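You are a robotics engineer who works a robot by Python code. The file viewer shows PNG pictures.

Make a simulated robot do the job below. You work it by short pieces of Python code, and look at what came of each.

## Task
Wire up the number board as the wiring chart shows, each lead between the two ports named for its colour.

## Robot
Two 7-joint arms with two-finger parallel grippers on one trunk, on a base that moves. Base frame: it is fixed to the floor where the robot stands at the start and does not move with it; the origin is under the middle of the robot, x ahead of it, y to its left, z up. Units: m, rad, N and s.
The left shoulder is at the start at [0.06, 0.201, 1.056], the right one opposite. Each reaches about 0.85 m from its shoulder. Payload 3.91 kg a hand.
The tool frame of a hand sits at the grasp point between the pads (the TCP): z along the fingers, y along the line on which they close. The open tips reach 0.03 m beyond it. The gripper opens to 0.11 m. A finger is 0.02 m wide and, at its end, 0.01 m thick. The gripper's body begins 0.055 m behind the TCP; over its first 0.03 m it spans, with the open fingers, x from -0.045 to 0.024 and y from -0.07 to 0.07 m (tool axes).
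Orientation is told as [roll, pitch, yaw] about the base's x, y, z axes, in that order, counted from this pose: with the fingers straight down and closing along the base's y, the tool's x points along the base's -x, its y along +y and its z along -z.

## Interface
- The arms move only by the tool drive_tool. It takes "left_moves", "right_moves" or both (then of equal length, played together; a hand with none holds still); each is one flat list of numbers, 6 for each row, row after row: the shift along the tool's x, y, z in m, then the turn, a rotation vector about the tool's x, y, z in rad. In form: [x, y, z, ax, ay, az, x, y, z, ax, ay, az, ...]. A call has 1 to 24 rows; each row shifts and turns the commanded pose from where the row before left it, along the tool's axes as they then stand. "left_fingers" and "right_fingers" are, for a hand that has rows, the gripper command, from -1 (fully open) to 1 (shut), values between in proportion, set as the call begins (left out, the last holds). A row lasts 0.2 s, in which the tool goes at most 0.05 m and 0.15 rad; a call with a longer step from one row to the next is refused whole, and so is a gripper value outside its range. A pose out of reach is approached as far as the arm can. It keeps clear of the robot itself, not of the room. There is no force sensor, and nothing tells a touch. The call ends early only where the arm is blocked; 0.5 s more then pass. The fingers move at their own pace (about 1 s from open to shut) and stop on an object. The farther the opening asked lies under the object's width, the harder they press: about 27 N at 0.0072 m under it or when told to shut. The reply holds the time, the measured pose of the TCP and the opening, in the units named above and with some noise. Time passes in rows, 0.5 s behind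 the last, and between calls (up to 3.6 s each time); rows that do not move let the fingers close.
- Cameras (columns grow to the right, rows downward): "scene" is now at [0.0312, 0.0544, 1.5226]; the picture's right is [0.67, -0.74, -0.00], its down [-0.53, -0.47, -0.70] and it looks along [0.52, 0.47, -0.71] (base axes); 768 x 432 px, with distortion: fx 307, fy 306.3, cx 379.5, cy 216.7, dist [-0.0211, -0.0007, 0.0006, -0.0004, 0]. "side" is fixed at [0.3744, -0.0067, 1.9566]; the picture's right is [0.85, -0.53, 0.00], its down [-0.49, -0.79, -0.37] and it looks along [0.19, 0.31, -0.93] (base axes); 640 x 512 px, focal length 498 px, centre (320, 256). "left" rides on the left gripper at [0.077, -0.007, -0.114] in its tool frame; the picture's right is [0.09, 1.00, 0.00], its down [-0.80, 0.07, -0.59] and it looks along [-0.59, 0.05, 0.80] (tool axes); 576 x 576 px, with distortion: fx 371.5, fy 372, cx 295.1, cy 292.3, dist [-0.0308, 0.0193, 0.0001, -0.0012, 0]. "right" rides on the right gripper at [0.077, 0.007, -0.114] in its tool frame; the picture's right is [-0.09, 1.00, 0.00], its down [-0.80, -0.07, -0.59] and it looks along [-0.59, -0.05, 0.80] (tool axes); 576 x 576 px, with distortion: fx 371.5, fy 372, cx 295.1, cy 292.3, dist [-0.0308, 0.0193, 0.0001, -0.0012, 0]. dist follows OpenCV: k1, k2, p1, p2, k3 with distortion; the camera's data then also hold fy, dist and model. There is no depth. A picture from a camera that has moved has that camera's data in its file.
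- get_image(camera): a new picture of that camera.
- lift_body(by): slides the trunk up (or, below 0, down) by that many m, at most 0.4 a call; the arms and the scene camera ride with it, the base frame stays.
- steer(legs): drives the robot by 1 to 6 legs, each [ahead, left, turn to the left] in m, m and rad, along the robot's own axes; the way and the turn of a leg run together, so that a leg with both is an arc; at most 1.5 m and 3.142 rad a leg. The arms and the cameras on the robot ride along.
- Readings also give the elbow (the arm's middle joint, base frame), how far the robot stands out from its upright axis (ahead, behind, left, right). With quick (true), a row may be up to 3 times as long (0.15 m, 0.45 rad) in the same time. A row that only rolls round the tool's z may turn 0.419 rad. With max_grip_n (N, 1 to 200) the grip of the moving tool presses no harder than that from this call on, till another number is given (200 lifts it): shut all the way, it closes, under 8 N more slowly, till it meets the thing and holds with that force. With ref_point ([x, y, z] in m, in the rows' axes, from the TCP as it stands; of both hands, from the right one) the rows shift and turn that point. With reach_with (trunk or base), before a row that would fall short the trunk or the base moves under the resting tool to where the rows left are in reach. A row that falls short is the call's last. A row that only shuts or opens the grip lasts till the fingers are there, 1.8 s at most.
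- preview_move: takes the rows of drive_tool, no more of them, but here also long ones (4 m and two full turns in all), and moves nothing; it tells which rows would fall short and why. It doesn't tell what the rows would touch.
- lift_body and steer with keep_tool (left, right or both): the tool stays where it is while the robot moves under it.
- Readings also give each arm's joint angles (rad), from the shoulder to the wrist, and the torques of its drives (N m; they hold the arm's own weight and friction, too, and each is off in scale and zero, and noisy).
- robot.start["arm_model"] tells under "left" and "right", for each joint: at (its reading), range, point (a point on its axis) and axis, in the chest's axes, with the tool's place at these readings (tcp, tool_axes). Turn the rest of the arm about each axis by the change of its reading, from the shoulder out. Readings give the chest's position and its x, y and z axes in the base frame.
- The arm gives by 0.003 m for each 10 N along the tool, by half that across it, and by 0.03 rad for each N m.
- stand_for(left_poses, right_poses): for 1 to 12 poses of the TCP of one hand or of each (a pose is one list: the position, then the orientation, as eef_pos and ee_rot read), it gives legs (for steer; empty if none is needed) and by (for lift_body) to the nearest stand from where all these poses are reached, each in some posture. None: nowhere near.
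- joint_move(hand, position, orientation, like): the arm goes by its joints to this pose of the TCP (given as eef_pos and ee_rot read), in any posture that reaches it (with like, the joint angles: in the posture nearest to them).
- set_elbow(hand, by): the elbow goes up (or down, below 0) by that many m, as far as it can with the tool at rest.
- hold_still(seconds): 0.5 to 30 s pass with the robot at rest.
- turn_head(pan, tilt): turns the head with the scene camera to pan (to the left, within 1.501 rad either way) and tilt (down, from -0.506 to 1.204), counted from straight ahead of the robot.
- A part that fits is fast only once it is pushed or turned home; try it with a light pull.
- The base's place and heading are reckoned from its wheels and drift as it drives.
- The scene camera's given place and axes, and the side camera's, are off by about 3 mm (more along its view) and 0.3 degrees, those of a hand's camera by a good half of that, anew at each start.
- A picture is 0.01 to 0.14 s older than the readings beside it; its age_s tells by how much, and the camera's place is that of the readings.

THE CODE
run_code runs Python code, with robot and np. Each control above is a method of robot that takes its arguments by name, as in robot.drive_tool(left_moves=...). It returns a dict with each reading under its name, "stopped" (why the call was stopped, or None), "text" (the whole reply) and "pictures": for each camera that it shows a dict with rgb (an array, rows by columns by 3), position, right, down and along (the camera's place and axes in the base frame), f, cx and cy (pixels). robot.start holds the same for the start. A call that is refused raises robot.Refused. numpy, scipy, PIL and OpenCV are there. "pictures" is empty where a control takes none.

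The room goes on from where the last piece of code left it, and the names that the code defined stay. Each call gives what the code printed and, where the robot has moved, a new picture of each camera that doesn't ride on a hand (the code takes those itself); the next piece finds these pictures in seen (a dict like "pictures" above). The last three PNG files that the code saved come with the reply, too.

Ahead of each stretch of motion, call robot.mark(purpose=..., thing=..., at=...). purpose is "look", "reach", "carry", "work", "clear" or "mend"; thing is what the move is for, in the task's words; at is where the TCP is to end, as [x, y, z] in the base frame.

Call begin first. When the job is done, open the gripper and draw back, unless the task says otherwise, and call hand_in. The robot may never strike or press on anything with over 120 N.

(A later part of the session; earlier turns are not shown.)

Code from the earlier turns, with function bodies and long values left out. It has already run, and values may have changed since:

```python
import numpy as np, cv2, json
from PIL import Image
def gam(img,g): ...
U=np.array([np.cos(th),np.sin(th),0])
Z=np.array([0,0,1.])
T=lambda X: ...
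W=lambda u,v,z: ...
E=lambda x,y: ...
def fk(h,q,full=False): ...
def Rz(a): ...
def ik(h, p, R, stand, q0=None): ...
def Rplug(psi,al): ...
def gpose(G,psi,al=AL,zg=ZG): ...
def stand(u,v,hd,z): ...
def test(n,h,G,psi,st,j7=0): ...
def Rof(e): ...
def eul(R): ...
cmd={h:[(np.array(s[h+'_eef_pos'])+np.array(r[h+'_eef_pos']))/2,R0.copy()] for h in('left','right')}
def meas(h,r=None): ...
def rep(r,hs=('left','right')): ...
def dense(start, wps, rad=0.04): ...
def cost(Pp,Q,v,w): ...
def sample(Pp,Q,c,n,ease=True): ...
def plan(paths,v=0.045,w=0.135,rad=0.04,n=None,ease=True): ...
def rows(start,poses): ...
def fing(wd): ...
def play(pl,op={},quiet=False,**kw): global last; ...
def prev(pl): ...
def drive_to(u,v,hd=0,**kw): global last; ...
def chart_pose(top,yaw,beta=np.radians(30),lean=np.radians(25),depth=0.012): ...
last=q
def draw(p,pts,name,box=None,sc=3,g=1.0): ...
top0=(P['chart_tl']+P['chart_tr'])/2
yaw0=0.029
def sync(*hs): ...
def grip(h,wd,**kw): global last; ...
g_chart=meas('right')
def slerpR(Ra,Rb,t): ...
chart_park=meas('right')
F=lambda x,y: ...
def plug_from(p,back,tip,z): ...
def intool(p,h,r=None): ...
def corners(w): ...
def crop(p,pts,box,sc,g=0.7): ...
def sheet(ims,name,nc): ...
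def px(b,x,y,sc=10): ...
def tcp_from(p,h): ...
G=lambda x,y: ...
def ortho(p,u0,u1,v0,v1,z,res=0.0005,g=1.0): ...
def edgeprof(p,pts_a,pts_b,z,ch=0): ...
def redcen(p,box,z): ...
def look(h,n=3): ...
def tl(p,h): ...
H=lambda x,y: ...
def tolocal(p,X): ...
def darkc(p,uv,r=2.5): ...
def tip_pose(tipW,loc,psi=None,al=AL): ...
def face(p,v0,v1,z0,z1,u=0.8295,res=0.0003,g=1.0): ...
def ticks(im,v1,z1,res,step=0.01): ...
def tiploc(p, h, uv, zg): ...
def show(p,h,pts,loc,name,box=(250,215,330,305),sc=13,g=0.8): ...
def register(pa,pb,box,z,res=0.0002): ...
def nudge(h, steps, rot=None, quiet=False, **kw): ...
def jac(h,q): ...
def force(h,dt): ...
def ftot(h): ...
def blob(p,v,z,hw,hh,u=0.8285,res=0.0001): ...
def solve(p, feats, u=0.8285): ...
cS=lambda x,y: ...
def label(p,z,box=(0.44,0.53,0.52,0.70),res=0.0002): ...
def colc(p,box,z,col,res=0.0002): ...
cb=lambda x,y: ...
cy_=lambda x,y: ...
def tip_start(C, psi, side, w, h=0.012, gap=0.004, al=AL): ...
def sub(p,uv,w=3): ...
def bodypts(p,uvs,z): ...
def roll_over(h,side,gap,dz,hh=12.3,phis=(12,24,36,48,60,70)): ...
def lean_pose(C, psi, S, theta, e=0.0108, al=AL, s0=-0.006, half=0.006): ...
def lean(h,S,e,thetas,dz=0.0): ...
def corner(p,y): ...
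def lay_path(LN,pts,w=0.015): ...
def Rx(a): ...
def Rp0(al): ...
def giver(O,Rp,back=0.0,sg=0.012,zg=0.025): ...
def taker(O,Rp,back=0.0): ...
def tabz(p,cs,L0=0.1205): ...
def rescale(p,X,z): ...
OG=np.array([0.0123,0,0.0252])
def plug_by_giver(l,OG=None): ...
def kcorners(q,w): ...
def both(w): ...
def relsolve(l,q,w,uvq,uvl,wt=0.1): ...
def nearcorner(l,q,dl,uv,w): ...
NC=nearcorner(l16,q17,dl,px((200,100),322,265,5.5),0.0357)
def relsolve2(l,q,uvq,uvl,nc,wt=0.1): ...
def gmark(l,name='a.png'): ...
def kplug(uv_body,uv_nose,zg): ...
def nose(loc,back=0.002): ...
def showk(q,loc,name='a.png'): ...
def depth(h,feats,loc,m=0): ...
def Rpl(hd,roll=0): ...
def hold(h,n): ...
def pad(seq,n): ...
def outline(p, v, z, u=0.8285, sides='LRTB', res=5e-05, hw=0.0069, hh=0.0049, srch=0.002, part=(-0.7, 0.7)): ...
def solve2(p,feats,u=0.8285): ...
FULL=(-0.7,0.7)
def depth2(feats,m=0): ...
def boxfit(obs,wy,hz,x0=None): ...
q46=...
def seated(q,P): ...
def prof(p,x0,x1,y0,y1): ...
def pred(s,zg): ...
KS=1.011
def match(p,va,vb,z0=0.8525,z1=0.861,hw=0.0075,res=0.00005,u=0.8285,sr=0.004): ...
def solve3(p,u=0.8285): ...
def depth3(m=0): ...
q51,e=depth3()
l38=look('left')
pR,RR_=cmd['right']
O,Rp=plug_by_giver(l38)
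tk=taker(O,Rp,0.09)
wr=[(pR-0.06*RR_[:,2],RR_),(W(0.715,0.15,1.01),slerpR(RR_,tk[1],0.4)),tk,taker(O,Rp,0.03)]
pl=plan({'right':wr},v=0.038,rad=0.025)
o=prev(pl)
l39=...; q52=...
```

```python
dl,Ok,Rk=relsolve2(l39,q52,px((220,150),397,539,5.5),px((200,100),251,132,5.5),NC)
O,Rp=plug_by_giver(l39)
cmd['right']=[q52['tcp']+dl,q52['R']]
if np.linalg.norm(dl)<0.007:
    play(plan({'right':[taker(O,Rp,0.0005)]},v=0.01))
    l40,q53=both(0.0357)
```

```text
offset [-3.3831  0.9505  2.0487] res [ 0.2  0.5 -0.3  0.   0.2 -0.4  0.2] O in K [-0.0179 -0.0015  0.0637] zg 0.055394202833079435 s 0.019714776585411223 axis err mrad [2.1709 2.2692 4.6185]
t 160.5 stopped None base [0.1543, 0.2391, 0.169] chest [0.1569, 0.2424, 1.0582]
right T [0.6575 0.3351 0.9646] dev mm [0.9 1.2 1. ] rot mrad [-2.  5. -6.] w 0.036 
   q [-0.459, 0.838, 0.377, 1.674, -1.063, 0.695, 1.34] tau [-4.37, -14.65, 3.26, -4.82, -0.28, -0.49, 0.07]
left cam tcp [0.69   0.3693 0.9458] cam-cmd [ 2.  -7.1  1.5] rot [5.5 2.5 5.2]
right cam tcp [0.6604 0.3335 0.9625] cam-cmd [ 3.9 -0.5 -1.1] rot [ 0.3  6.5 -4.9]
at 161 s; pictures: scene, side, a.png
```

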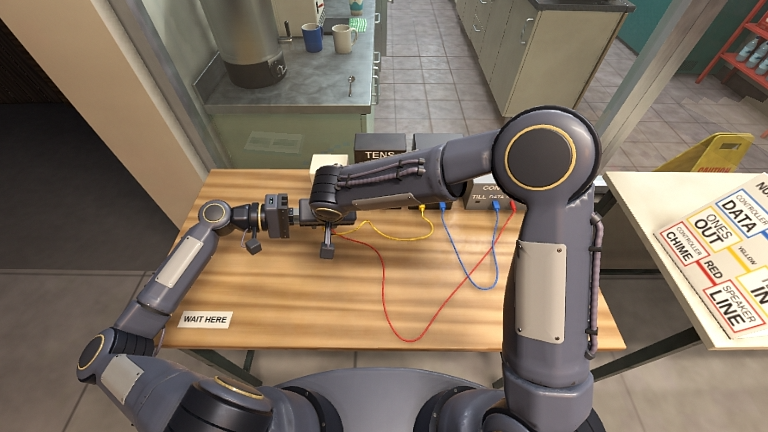

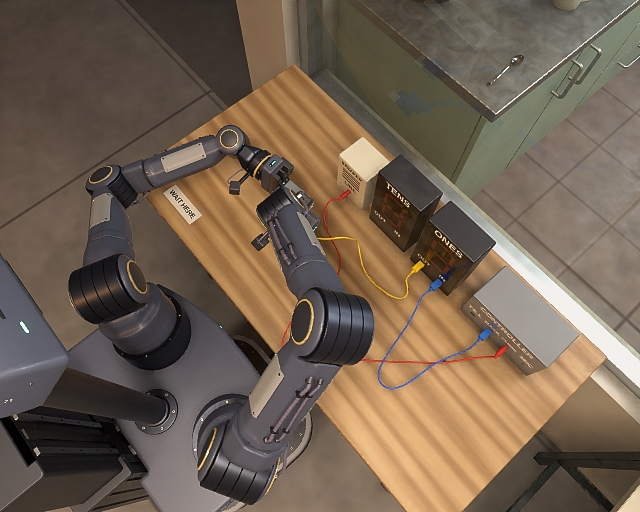

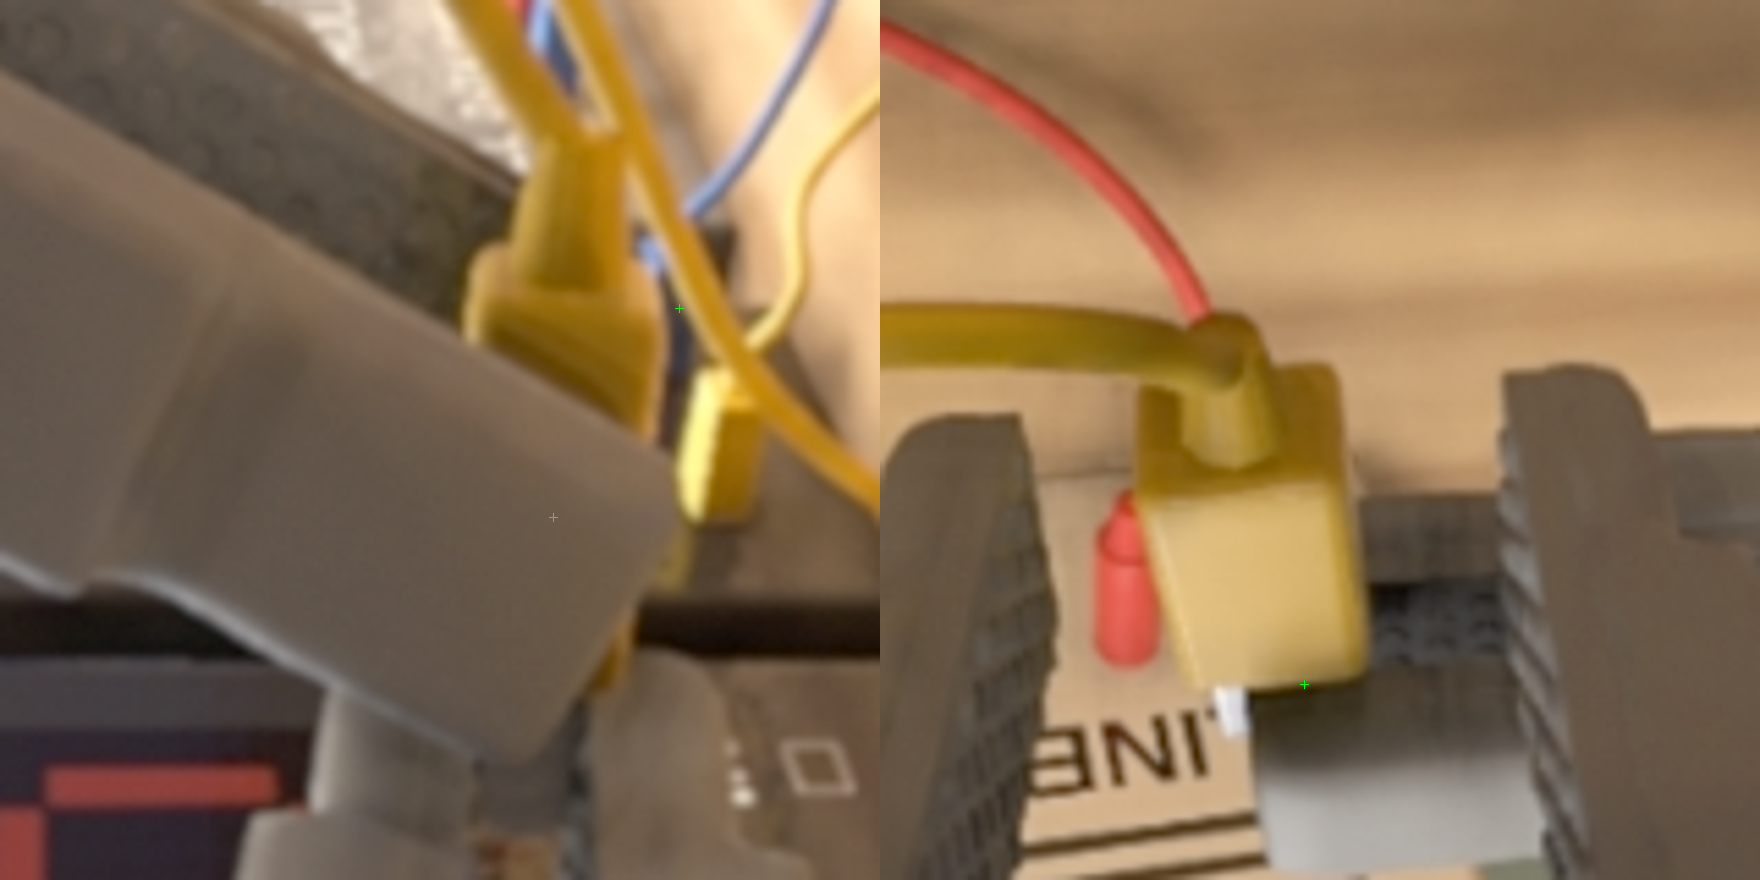

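```python
OG0=OG.copy()
dl,Ok,Rk=relsolve2(l40,q53,px((220,150),399,685,5.5),px((200,100),708,480,5.5),NC)
OG=np.array([0.0116,0,0.0265])
dl,Ok,Rk=relsolve2(l40,q53,px((220,150),399,685,5.5),px((200,100),708,480,5.5),NC)
OG=OG0
p,R=cmd['right'];p2=p+R@np.array([0,Ok[1]-0.0001,0])
play({'right':[(p2,R)]*4},op={'right':0.0})
if 0.0135<last['right_grip_width']<0.0165:
    robot.mark(purpose='clear',thing='yellow lead',at=(cmd['left'][0]-0.05*cmd['left'][1][:,2]).tolist())
    grip('left',0.026)
    q54=look('right')
    sheet([crop(q46,[],(262,205,322,295),9,0.7),crop(q54,[],(262,205,322,295),9,0.7)],'b.png',2)
    for nm in ('q44','q54'):
        p=globals()[nm];a=prof(p,301,305,212,226);b=prof(p,290,300,271,290)
        print(nm,'rear',a.sum(1).round().astype(int),'| front',b.sum(1).round().astype(int), b[:,2].round().astype(int))
```

```text
offset [-3.4742  1.3294  2.1686] res [ 0.1  0.5 -0.4  0.1  0.2 -0.5  0.2] O in K [-0.0141 -0.0009  0.0324] zg 0.025793299482453576 s 0.015608806554799796 axis err mrad [-2.1541  5.9196 -4.6924]
offset [-2.7112  0.1753  1.8826] res [ 0.1  0.8 -0.3 -0.   0.2 -0.7  0.4] O in K [-0.0143 -0.0009  0.0324] zg 0.02573462269852726 s 0.015788512994048598 axis err mrad [-2.1541  5.9196 -4.6924]
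t 161.4 stopped None base [0.1543, 0.2391, 0.169] chest [0.1569, 0.2424, 1.0582]
right T [0.657  0.3332 0.9621] dev mm [ 0.3  0.1 -1.3] rot mrad [-2.  6. -3.] w 0.0152 
   q [-0.457, 0.838, 0.375, 1.677, -1.063, 0.689, 1.339] tau [-4.08, -14.18, 3.08, -4.96, -0.28, -0.17, 0.05]
t 162.2 stopped None base [0.1543, 0.2391, 0.169] chest [0.1569, 0.2424, 1.0582]
left T [0.6889 0.3706 0.9454] dev mm [ 0.8 -5.9  1.1] rot mrad [ 2. -6.  8.] w 0.0258 
   q [1.196, 1.679, 1.616, 1.674, -0.764, 1.031, 0.354] tau [-3.93, -12.82, 6.26, 2.35, 1.03, -0.34, 0.05]
right cam tcp [0.6617 0.3317 0.9616] cam-cmd [ 5.  -1.4 -1.8] rot [-1.6  7.2 -7.4]
q44 rear [350 348 345 342 338 336 332 297 225 210 210 205 200 196] | front [321 322 322 322 314 302 310 318 270 256 249 250 256 263 259 275 384 469 477] [ 23  23  23  24  23  24  38  60  65  74  76  77  79  80  76  73  96 112 107]
q54 rear [342 348 355 364 361 292 208 179 171 162 154 148 144 143] | front [368 357 355 357 387 459 503 511 510 508 508 510 506 466 410 352 336 341 346] [ 70  68  70  76  97 136 163 172 173 172 172 173 168 148 119  91  81  81  82]
at 162 s; pictures: scene, side, b.png
```

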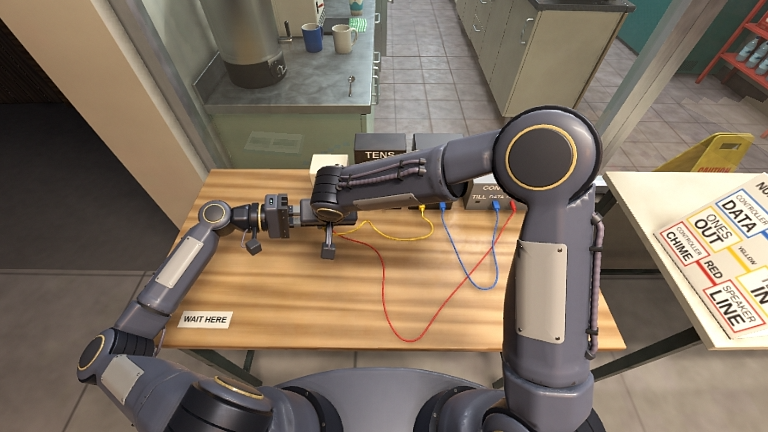

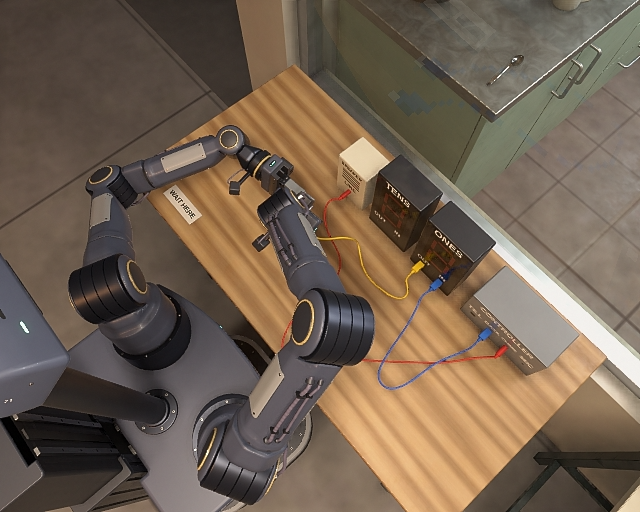

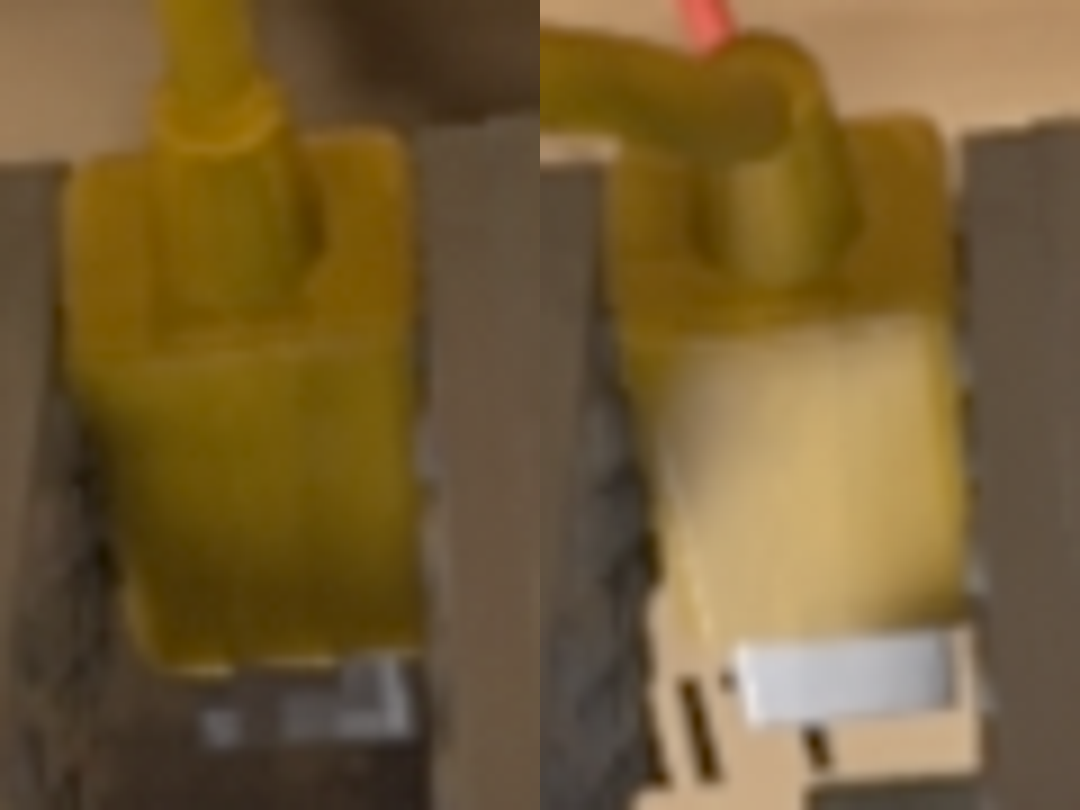

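```python
locK=kplug(px((262,205),840-540,638,9),px((262,205),852-540,721,9),0.0253);print(locK)
showk(q54,locK,'c.png')
s0=robot.start
for h in ('left','right'): print(h,s0[h+'_eef_pos'],s0[h+'_ee_rot'],s0[h+'_joint angles'],s0[h+'_elbow'],s0[h+'_grip_width'])
print(s0['robot x, y, heading'],s0['chest position'])
print([k for k in last.keys()])
print(T(chart_park[0]),T(g_chart[0]),T(top0),yaw0)
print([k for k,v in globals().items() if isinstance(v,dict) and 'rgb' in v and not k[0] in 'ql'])
```

```text
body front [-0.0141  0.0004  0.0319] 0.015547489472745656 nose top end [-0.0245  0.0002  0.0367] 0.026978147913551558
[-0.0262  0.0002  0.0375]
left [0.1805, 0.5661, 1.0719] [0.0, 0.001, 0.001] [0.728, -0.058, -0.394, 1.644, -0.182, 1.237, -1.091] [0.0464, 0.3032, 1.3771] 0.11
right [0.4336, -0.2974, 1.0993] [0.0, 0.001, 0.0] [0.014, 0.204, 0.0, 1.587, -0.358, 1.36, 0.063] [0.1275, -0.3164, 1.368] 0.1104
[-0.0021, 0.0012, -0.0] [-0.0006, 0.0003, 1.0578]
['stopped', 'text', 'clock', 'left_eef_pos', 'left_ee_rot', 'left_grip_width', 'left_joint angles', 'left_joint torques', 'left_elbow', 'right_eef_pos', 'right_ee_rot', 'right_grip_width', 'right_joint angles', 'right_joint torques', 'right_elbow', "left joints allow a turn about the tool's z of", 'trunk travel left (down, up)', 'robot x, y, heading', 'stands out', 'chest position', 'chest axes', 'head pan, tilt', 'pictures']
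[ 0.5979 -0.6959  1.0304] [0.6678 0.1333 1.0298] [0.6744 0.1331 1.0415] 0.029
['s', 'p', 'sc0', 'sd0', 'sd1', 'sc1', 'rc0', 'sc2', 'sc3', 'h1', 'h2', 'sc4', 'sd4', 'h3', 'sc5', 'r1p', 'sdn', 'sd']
at 162 s; pictures: c.png
```

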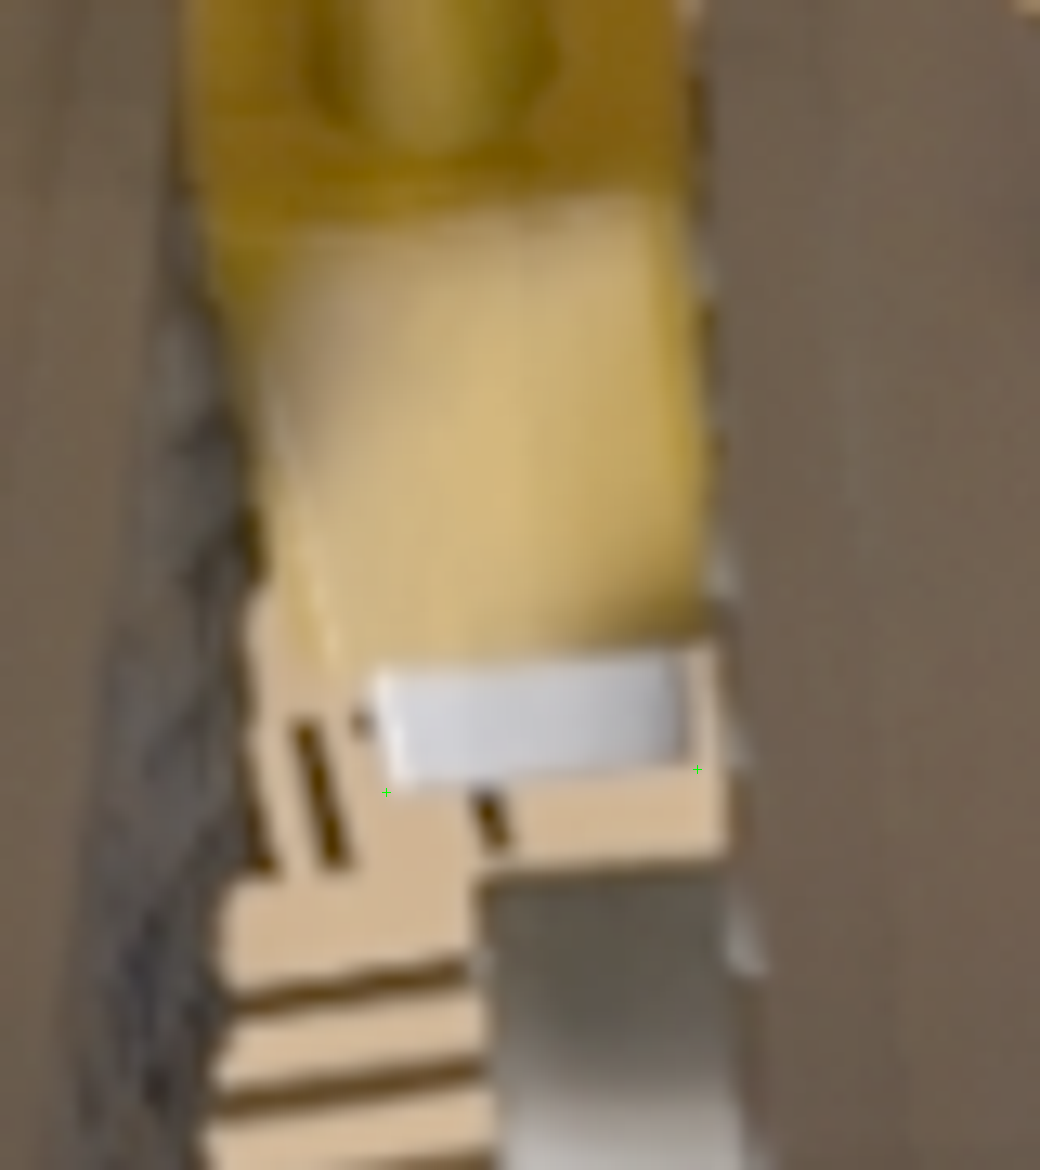

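```python
pL,RL=cmd['left']
restL=(W(0.52,0.71,1.06),Rpl(15,-8)@Rp0(0.0))
wl=[(pL-0.06*RL[:,2],RL),(W(0.62,0.56,1.01),Rpl(14,-50)@Rp0(0.0)),restL]
plL=plan({'left':wl},v=0.04,w=0.13,rad=0.025)['left']
tgt=tip_pose(W(0.8285-0.032,0.178,0.8405),locK)
wr=[taker(W(0.675,0.26,0.925),Rpl(5,-85)),taker(W(0.705,0.195,0.88),Rpl(1,-89)),(tgt[0]-0.025*U+0.008*Z,tgt[1]),tgt]
plR=hold('right',3)+plan({'right':wr},v=0.024,rad=0.03)['right']
n=max(len(plL),len(plR));print(len(plL),len(plR))
pl={'left':pad(plL,n),'right':pad(plR,n)}
o=prev(pl)
if 'every row' in o['text']:
    robot.mark(purpose='carry',thing='yellow lead',at=tgt[0].tolist())
    play(pl)
    q55=look('right')
    Image.fromarray(gam(q55['rgb'],0.7)).resize((1152,1152),Image.LANCZOS).save('a.png')
    ticks(face(q55,0.0,0.35,0.81,0.88,u=0.8285,res=0.00025,g=0.6),0.35,0.88,0.00025).save('b.png')
    showk(q55,locK,'c.png')
    print(T(np.array(last['left_elbow'])))
```

```text
13 15
15 rows: every row is in reach
t 165.8 stopped None base [0.1543, 0.2391, 0.169] chest [0.156, 0.2405, 1.0553]
left T [0.519  0.7051 1.0628] dev mm [-1.  -4.9  2.8] rot mrad [ 2. -2.  1.] w 0.0258 
   q [1.766, 0.77, 1.866, 1.571, -0.969, 1.733, 0.229] tau [-1.39, -13.37, 5.79, -3.84, 0.33, 0.12, 0.04]
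right T [0.7579 0.178  0.8598] dev mm [ 1.1  0.2 -3.6] rot mrad [-5.  1. -0.] w 0.0151 
   q [-0.257, 0.958, 0.133, 1.618, -1.236, 0.592, 1.316] tau [-6.21, -16.31, 2.52, -4.05, -0.32, -0.21, 0.1]
right cam tcp [0.7602 0.1755 0.8596] cam-cmd [ 3.3 -2.3 -3.8] rot [-4.6  0.6 -3.7]
[0.2057 0.7121 1.2044]
at 166 s; pictures: scene, side, a.png, b.png, c.png
```

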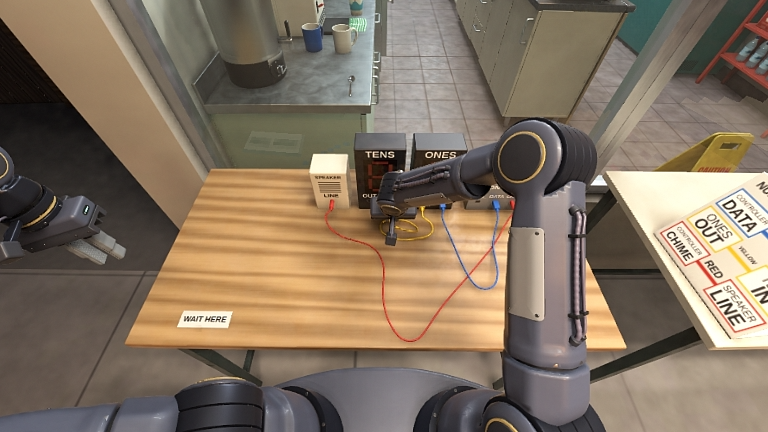

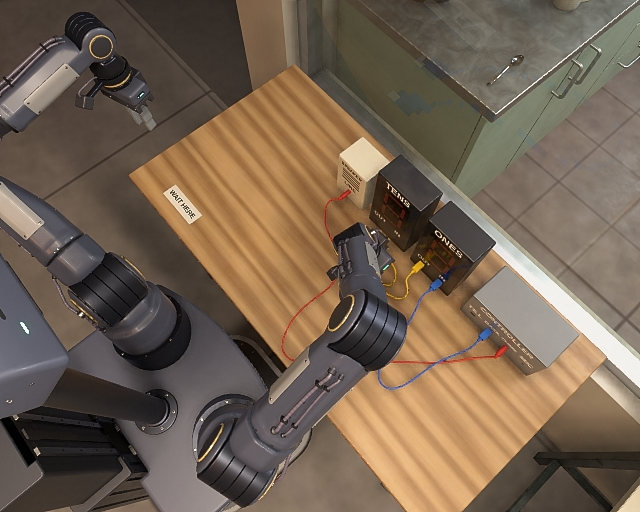

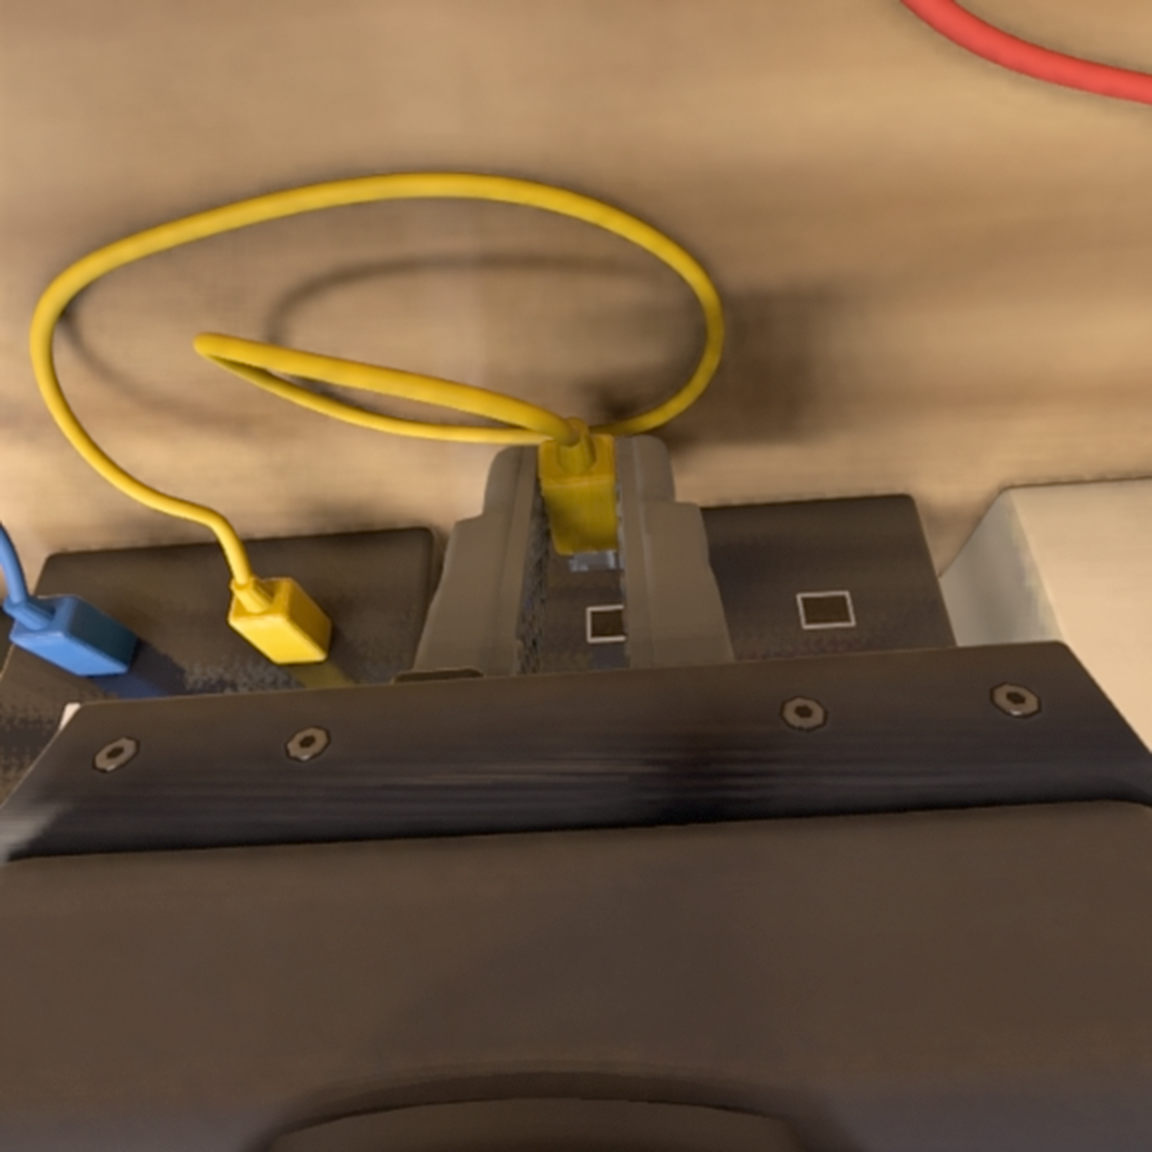

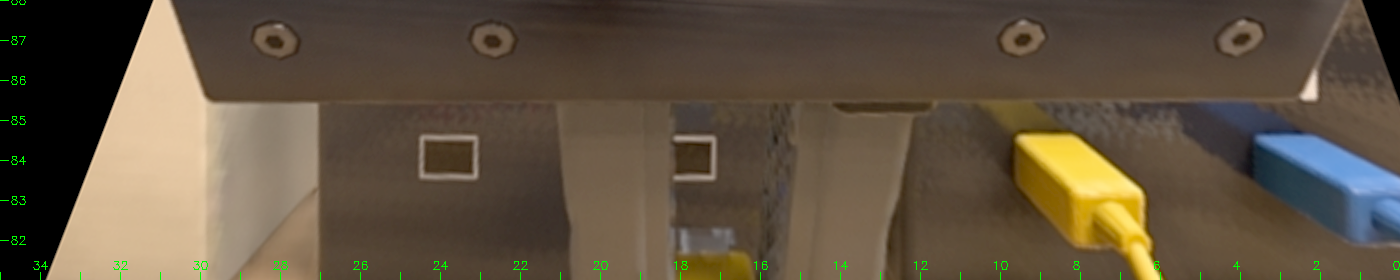

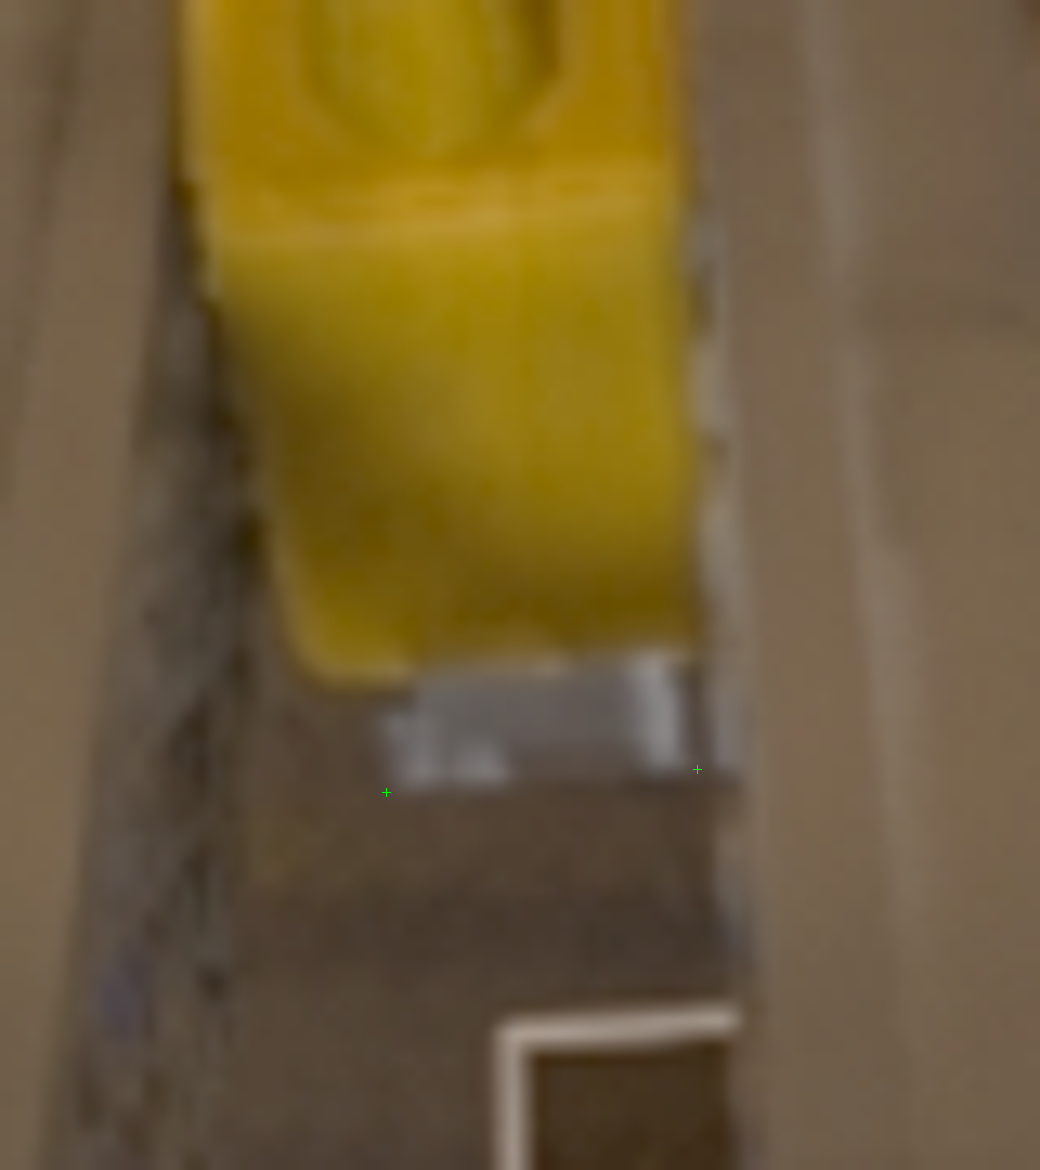

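```python
port=solve2(q55,[(0,0.178,0.8408,'RTB',(-0.7,0.2)),(0.0592*KS,0.238,0.8408,'LRTB',FULL)])
print('port-tip',T(port(0)-q55['tcp']-q55['R']@locK)*1000,T(port(0)))
if abs(T(port(0))[0]-0.8295)<0.004:
    cmd['right']=[q55['tcp'],q55['R']]
    tgt=tip_pose(port(0)-0.006*U,locK)
    play(plan({'right':[tgt]},v=0.012))
    q56=look('right')
    ticks(face(q56,0.0,0.35,0.81,0.88,u=0.8285,res=0.00025,g=0.6),0.35,0.88,0.00025).save('b.png')
    showk(q56,locK,'c.png')
```

```text
0 0.1786 0.84062 [0.   9.73]
   0.05985119999999999 0.23796 0.84083 [13.53  9.76]
   scale 0.9918 slope 0.0035 res [0. 0.]
port-tip [30.2518  3.1444  3.2251] [0.8301 0.1785 0.8399]
t 166.8 stopped None base [0.1543, 0.2391, 0.169] chest [0.1561, 0.2406, 1.0553]
right T [0.7825 0.1817 0.8645] dev mm [-1.9  3.4  1.7] rot mrad [ 2.  1. -0.] w 0.0151 
   q [-0.227, 0.995, 0.171, 1.51, -1.173, 0.632, 1.204] tau [-5.91, -16.19, 2.93, -4.37, -0.29, -0.21, 0.08]
right cam tcp [0.7845 0.1808 0.8649] cam-cmd [0.  2.4 2.1] rot [ 3.3  3.5 -2.3]
at 167 s; pictures: scene, side, b.png, c.png
```

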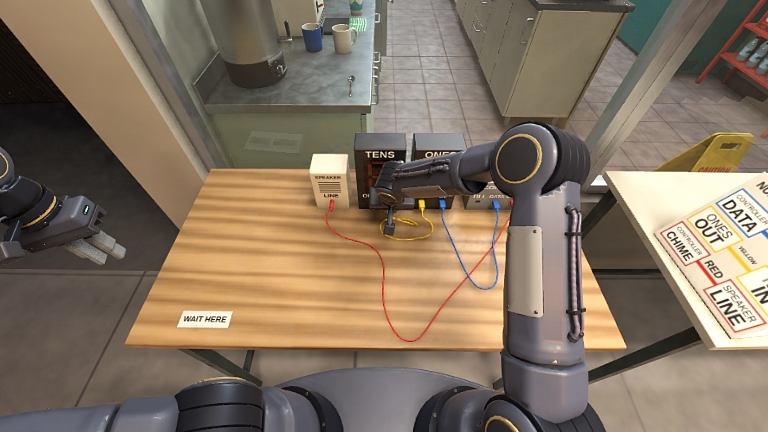

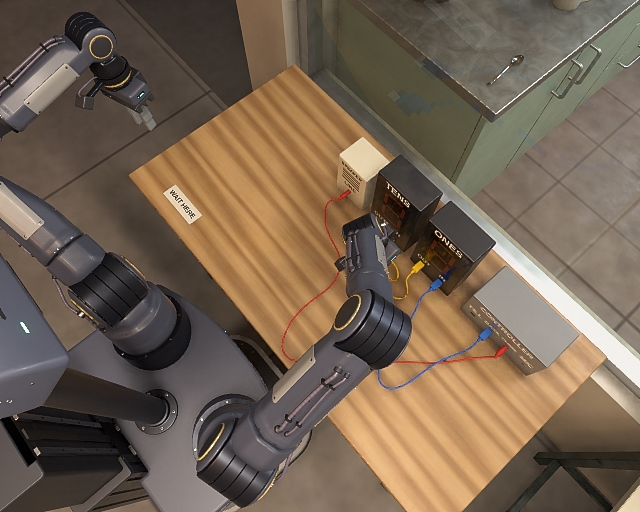

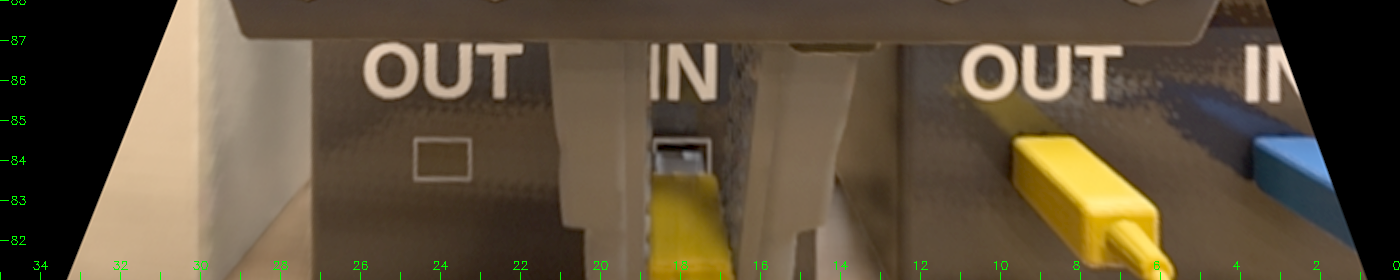

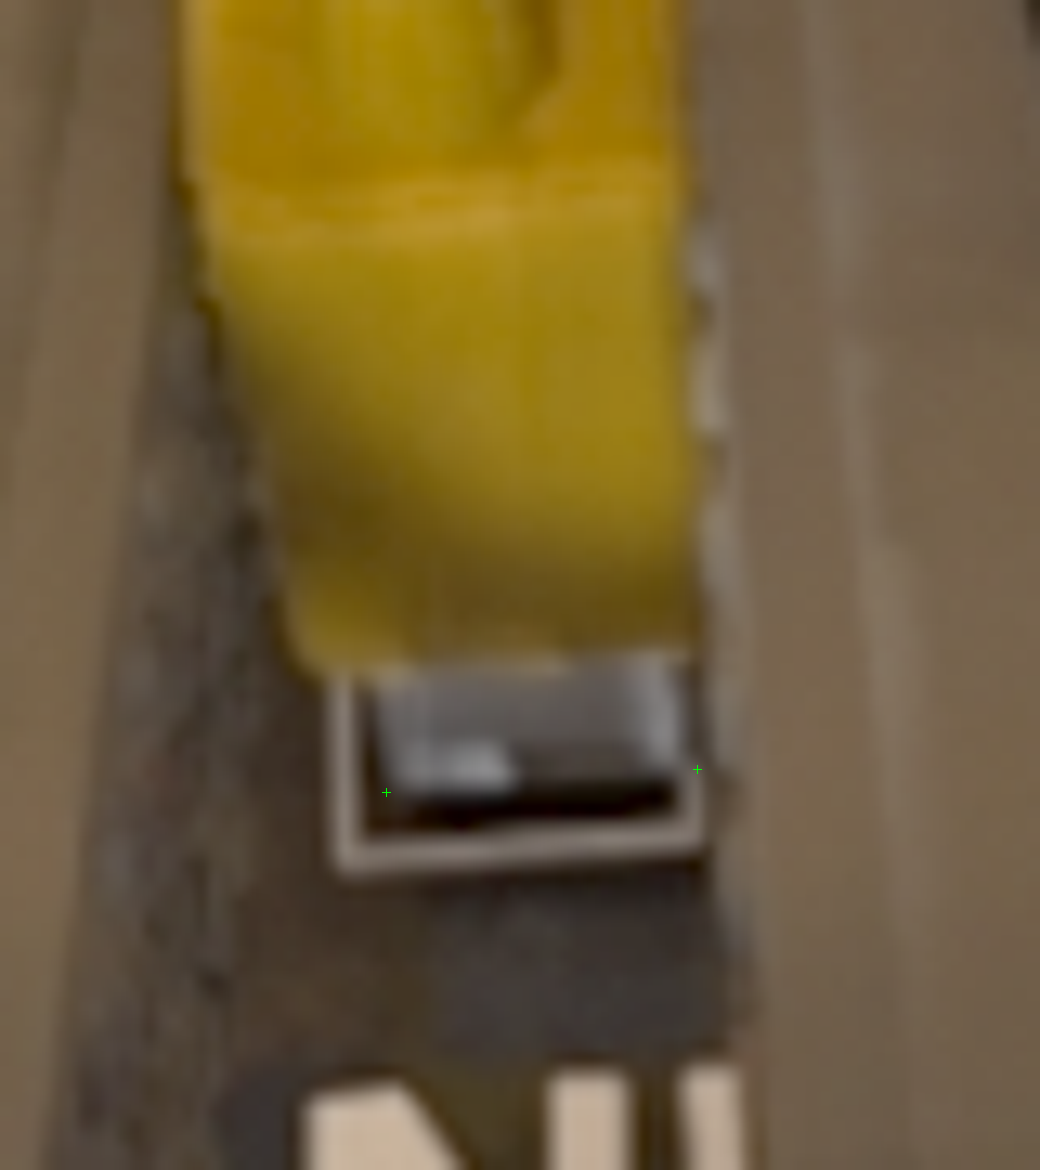

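```python
def solve4(p,u=0.8285):
    v,z,sz=outline(p,0.2388,0.8403,u,'LRTB',srch=0.0027)
    dv,dz,c=match(p,v+0.004,v+0.004-0.1485,z+0.0125,z+0.022,hw=0.017)
    k=-dv/(0.148*KS);sl=dz/dv;c0=T(p['position']);print('  TENS OUT',round(v,5),round(z,5),sz,'k',round(k,4),'slope',round(sl,4),'corr',round(c,3))
    return lambda m:W(*(c0+(np.array([u,v+k*(m-0.0592*KS),z+sl*(m-0.0592*KS)])-c0)/k))
port=solve4(q56)
e=T(port(0)-q56['tcp']-q56['R']@locK)*1000;print('port-tip',e,T(port(0)))
print(outline(q56,0.1798,0.8402,sides='T',part=(-0.7,0.4)))
```

```text
TENS OUT 0.23946 0.84028 [13.66  9.85] k 0.9998 slope 0.0037 corr 0.984
port-tip [ 4.5018 -1.3206 -1.7631] [0.8285 0.1796 0.84  ]
(0.1798, np.float64(0.8400584458609613), array([0, 0]))
at 167 s; pictures: none, as the robot has not moved
```

```python
tauF=np.array(last['right_joint torques'])
robot.mark(purpose='work',thing='yellow lead',at=tip_pose(port(0)+0.013*U,locK)[0].tolist())
nudge('right',[(1.3,-1.25,-1.7),(2.7,0,0),(2.9,0,0)])
def depth4(m=0):
    q=look('right');port=solve4(q);e=T(port(m)-q['tcp']-q['R']@locK)*1000;print('port-tip',e,'depth',round(-e[0]-e[2]*1.67,2),'F total',ftot('right'));return q,e
q57,e=depth4()
showk(q57,locK,'c.png')
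```

```text
t 167.7 stopped None base [0.1543, 0.2391, 0.169] chest [0.1561, 0.2405, 1.0553]
right T [0.7891 0.1793 0.8633] dev mm [-2.2  2.2  2.2] rot mrad [ 2.  1. -0.] w 0.0151 
   q [-0.216, 1.005, 0.175, 1.485, -1.166, 0.634, 1.182] tau [-5.99, -16.23, 3.17, -4.9, -0.24, -0.2, 0.05]
dtau [-0.08 -0.04  0.24 -0.53  0.05  0.01 -0.03] F~ [0.2 0.1 0.3]
right cam tcp [0.7912 0.1778 0.862 ] cam-cmd [-0.2  0.7  0.9] rot [ 2.6  2.4 -1.6]
  TENS OUT 0.2384 0.83963 [13.59  9.75] k 0.9968 slope 0.0037 corr 0.98
port-tip [-1.7292  0.736   0.1176] depth 1.53 F total [0.2 0.1 0.3]
at 168 s; pictures: scene, side, c.png
```

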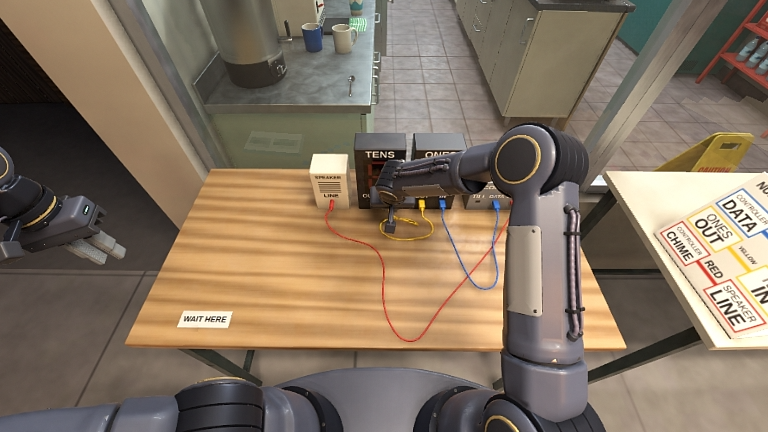

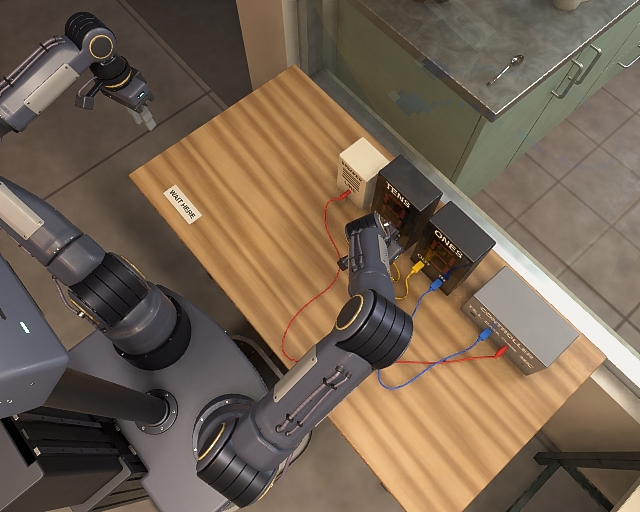

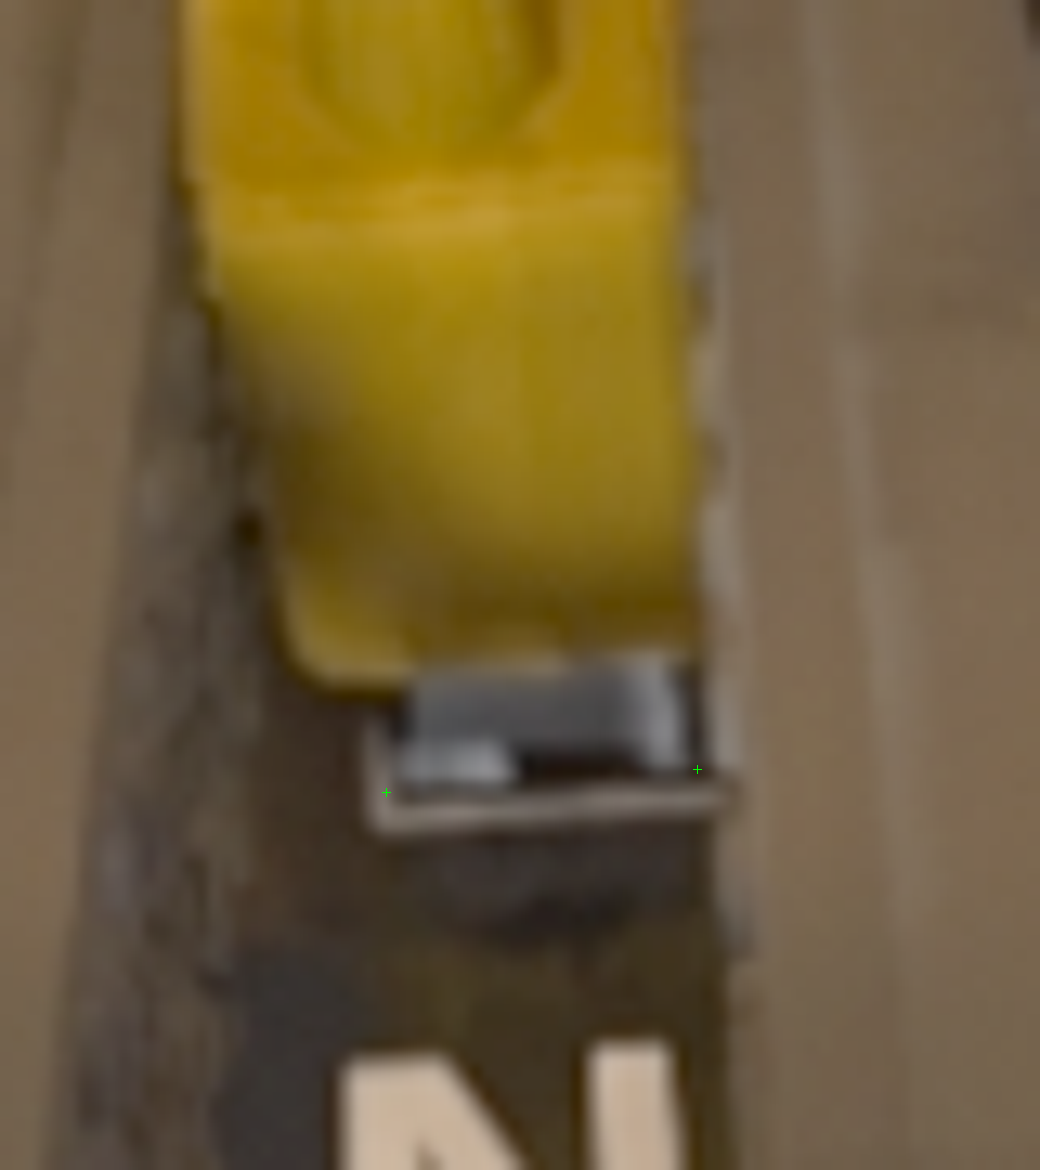

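```python
nudge('right',[(0.3,0.65,0.05),(2.0,0,0),(3.2,0,0),(3.5,0,0),(3.5,0,0),(3.3,0,0),(3.0,0,0)])
q58,e=depth4()
showk(q58,locK,'c.png')
```

```text
t 169.4 stopped None base [0.1541, 0.2391, 0.169] chest [0.1554, 0.2409, 1.0578]
right T [0.8018 0.1812 0.8625] dev mm [-8.4  3.4  1.4] rot mrad [ 3. 15. -1.] w 0.0151 
   q [-0.183, 1.04, 0.222, 1.415, -1.15, 0.682, 1.124] tau [-4.63, -18.9, 2.16, -11.11, -1.48, -2.23, 0.01]
dtau [ 1.36 -2.67 -1.01 -6.21 -1.24 -2.03 -0.04] F~ [16.6  2.3 -3. ]
right cam tcp [0.8042 0.1784 0.8636] cam-cmd [-6.   0.6  2.5] rot [ 3.1 13.2 -3.1]
  TENS OUT 0.23768 0.84159 [13.53  9.72] k 0.9891 slope 0.0047 corr 0.956
port-tip [-13.4057  -0.1513   0.0969] depth 13.24 F total [16.7  2.4 -2.7]
at 169 s; pictures: scene, side, c.png
```

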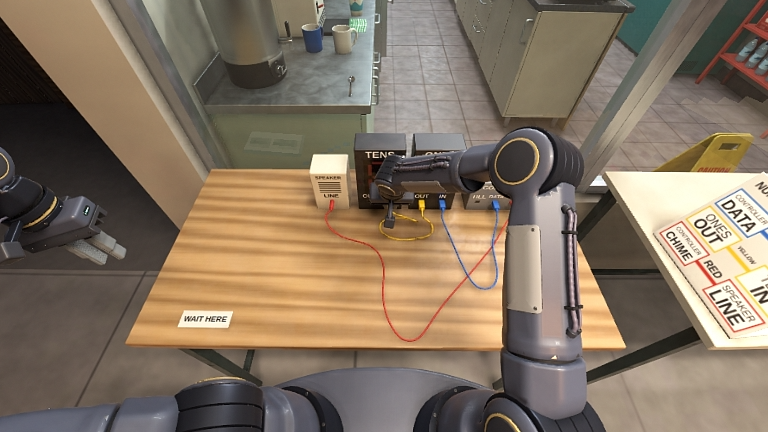

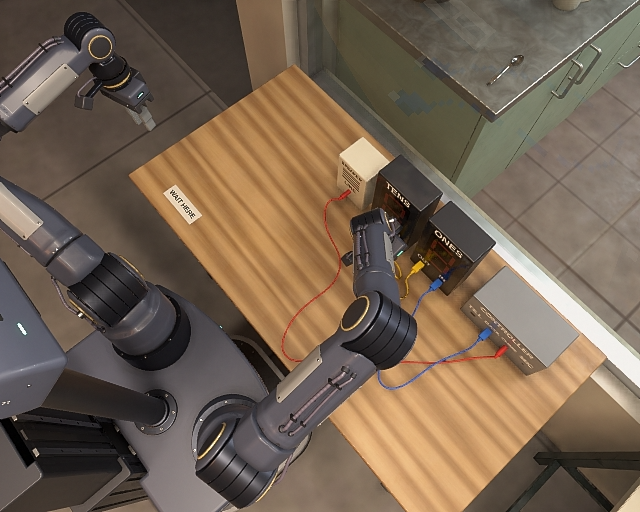

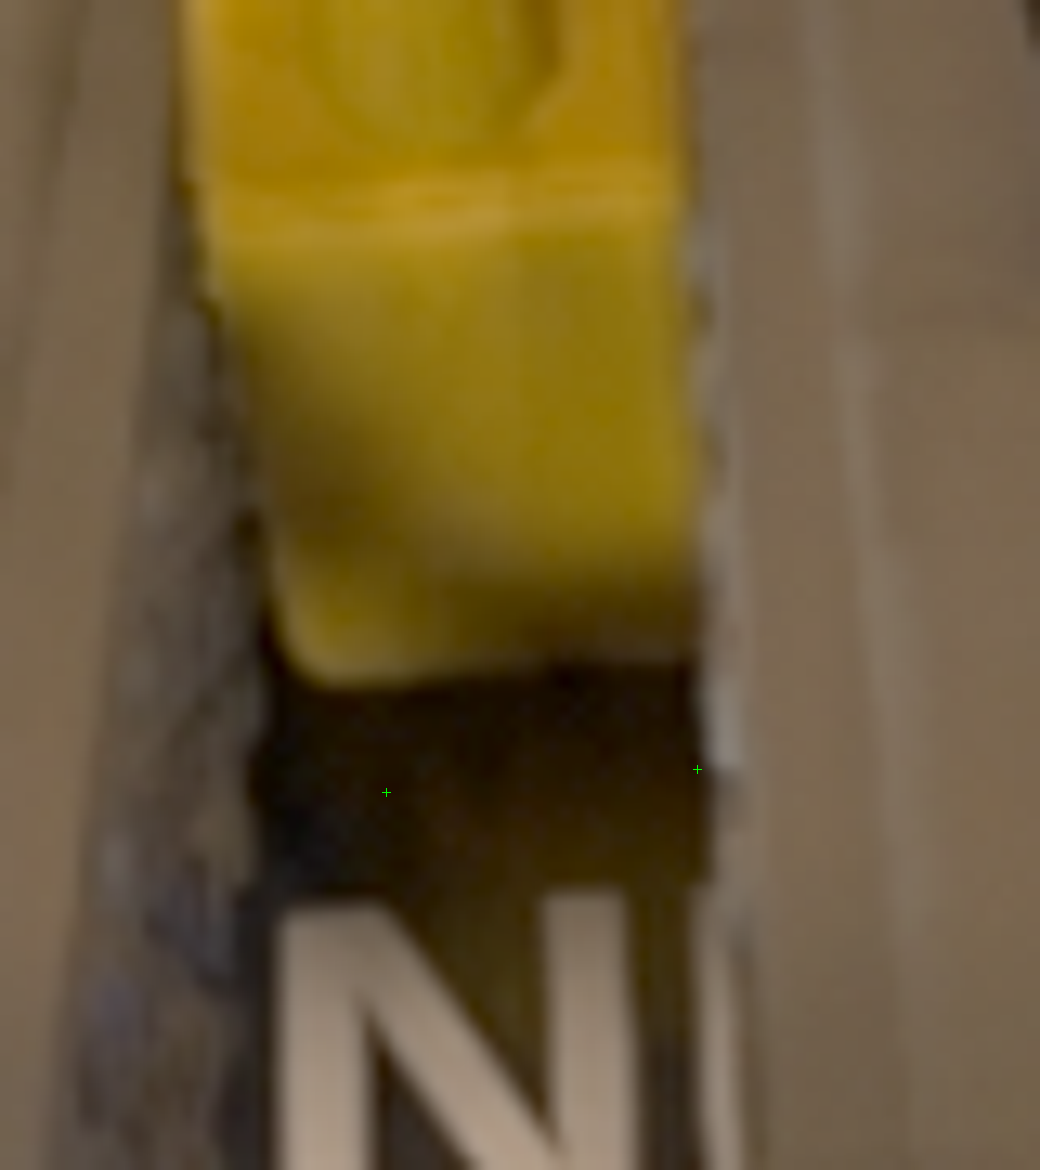

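```python
nudge('right',[(-3.8,0,0),(-3.5,0,0),(-2.7,0,0)])
q59,e=depth4()
Image.fromarray(gam(q59['rgb'],0.7)).resize((1152,1152),Image.LANCZOS).save('a.png')
```

```text
t 170.1 stopped None base [0.1546, 0.2392, 0.169] chest [0.1572, 0.2419, 1.0561]
right T [0.8012 0.1811 0.862 ] dev mm [1.1 3.3 0.9] rot mrad [ 5. -2.  0.] w 0.0151 
   q [-0.194, 1.028, 0.204, 1.443, -1.175, 0.653, 1.161] tau [-6.98, -17.06, 3.26, -2.12, 0.1, 0.56, 0.09]
dtau [-2.35  1.84  1.1   8.99  1.58  2.79  0.08] F~ [-25.1  -4.3   7.6]
right cam tcp [0.8042 0.1788 0.8637] cam-cmd [4.1 1.  2.6] rot [ 5.3 -4.5 -2.3]
  TENS OUT 0.2379 0.84254 [13.47  9.67] k 0.9861 slope 0.0044 corr 0.97
port-tip [-13.4446  -0.2141  -0.0039] depth 13.45 F total [-7.9 -1.6  4.6]
at 170 s; pictures: scene, side, a.png
```

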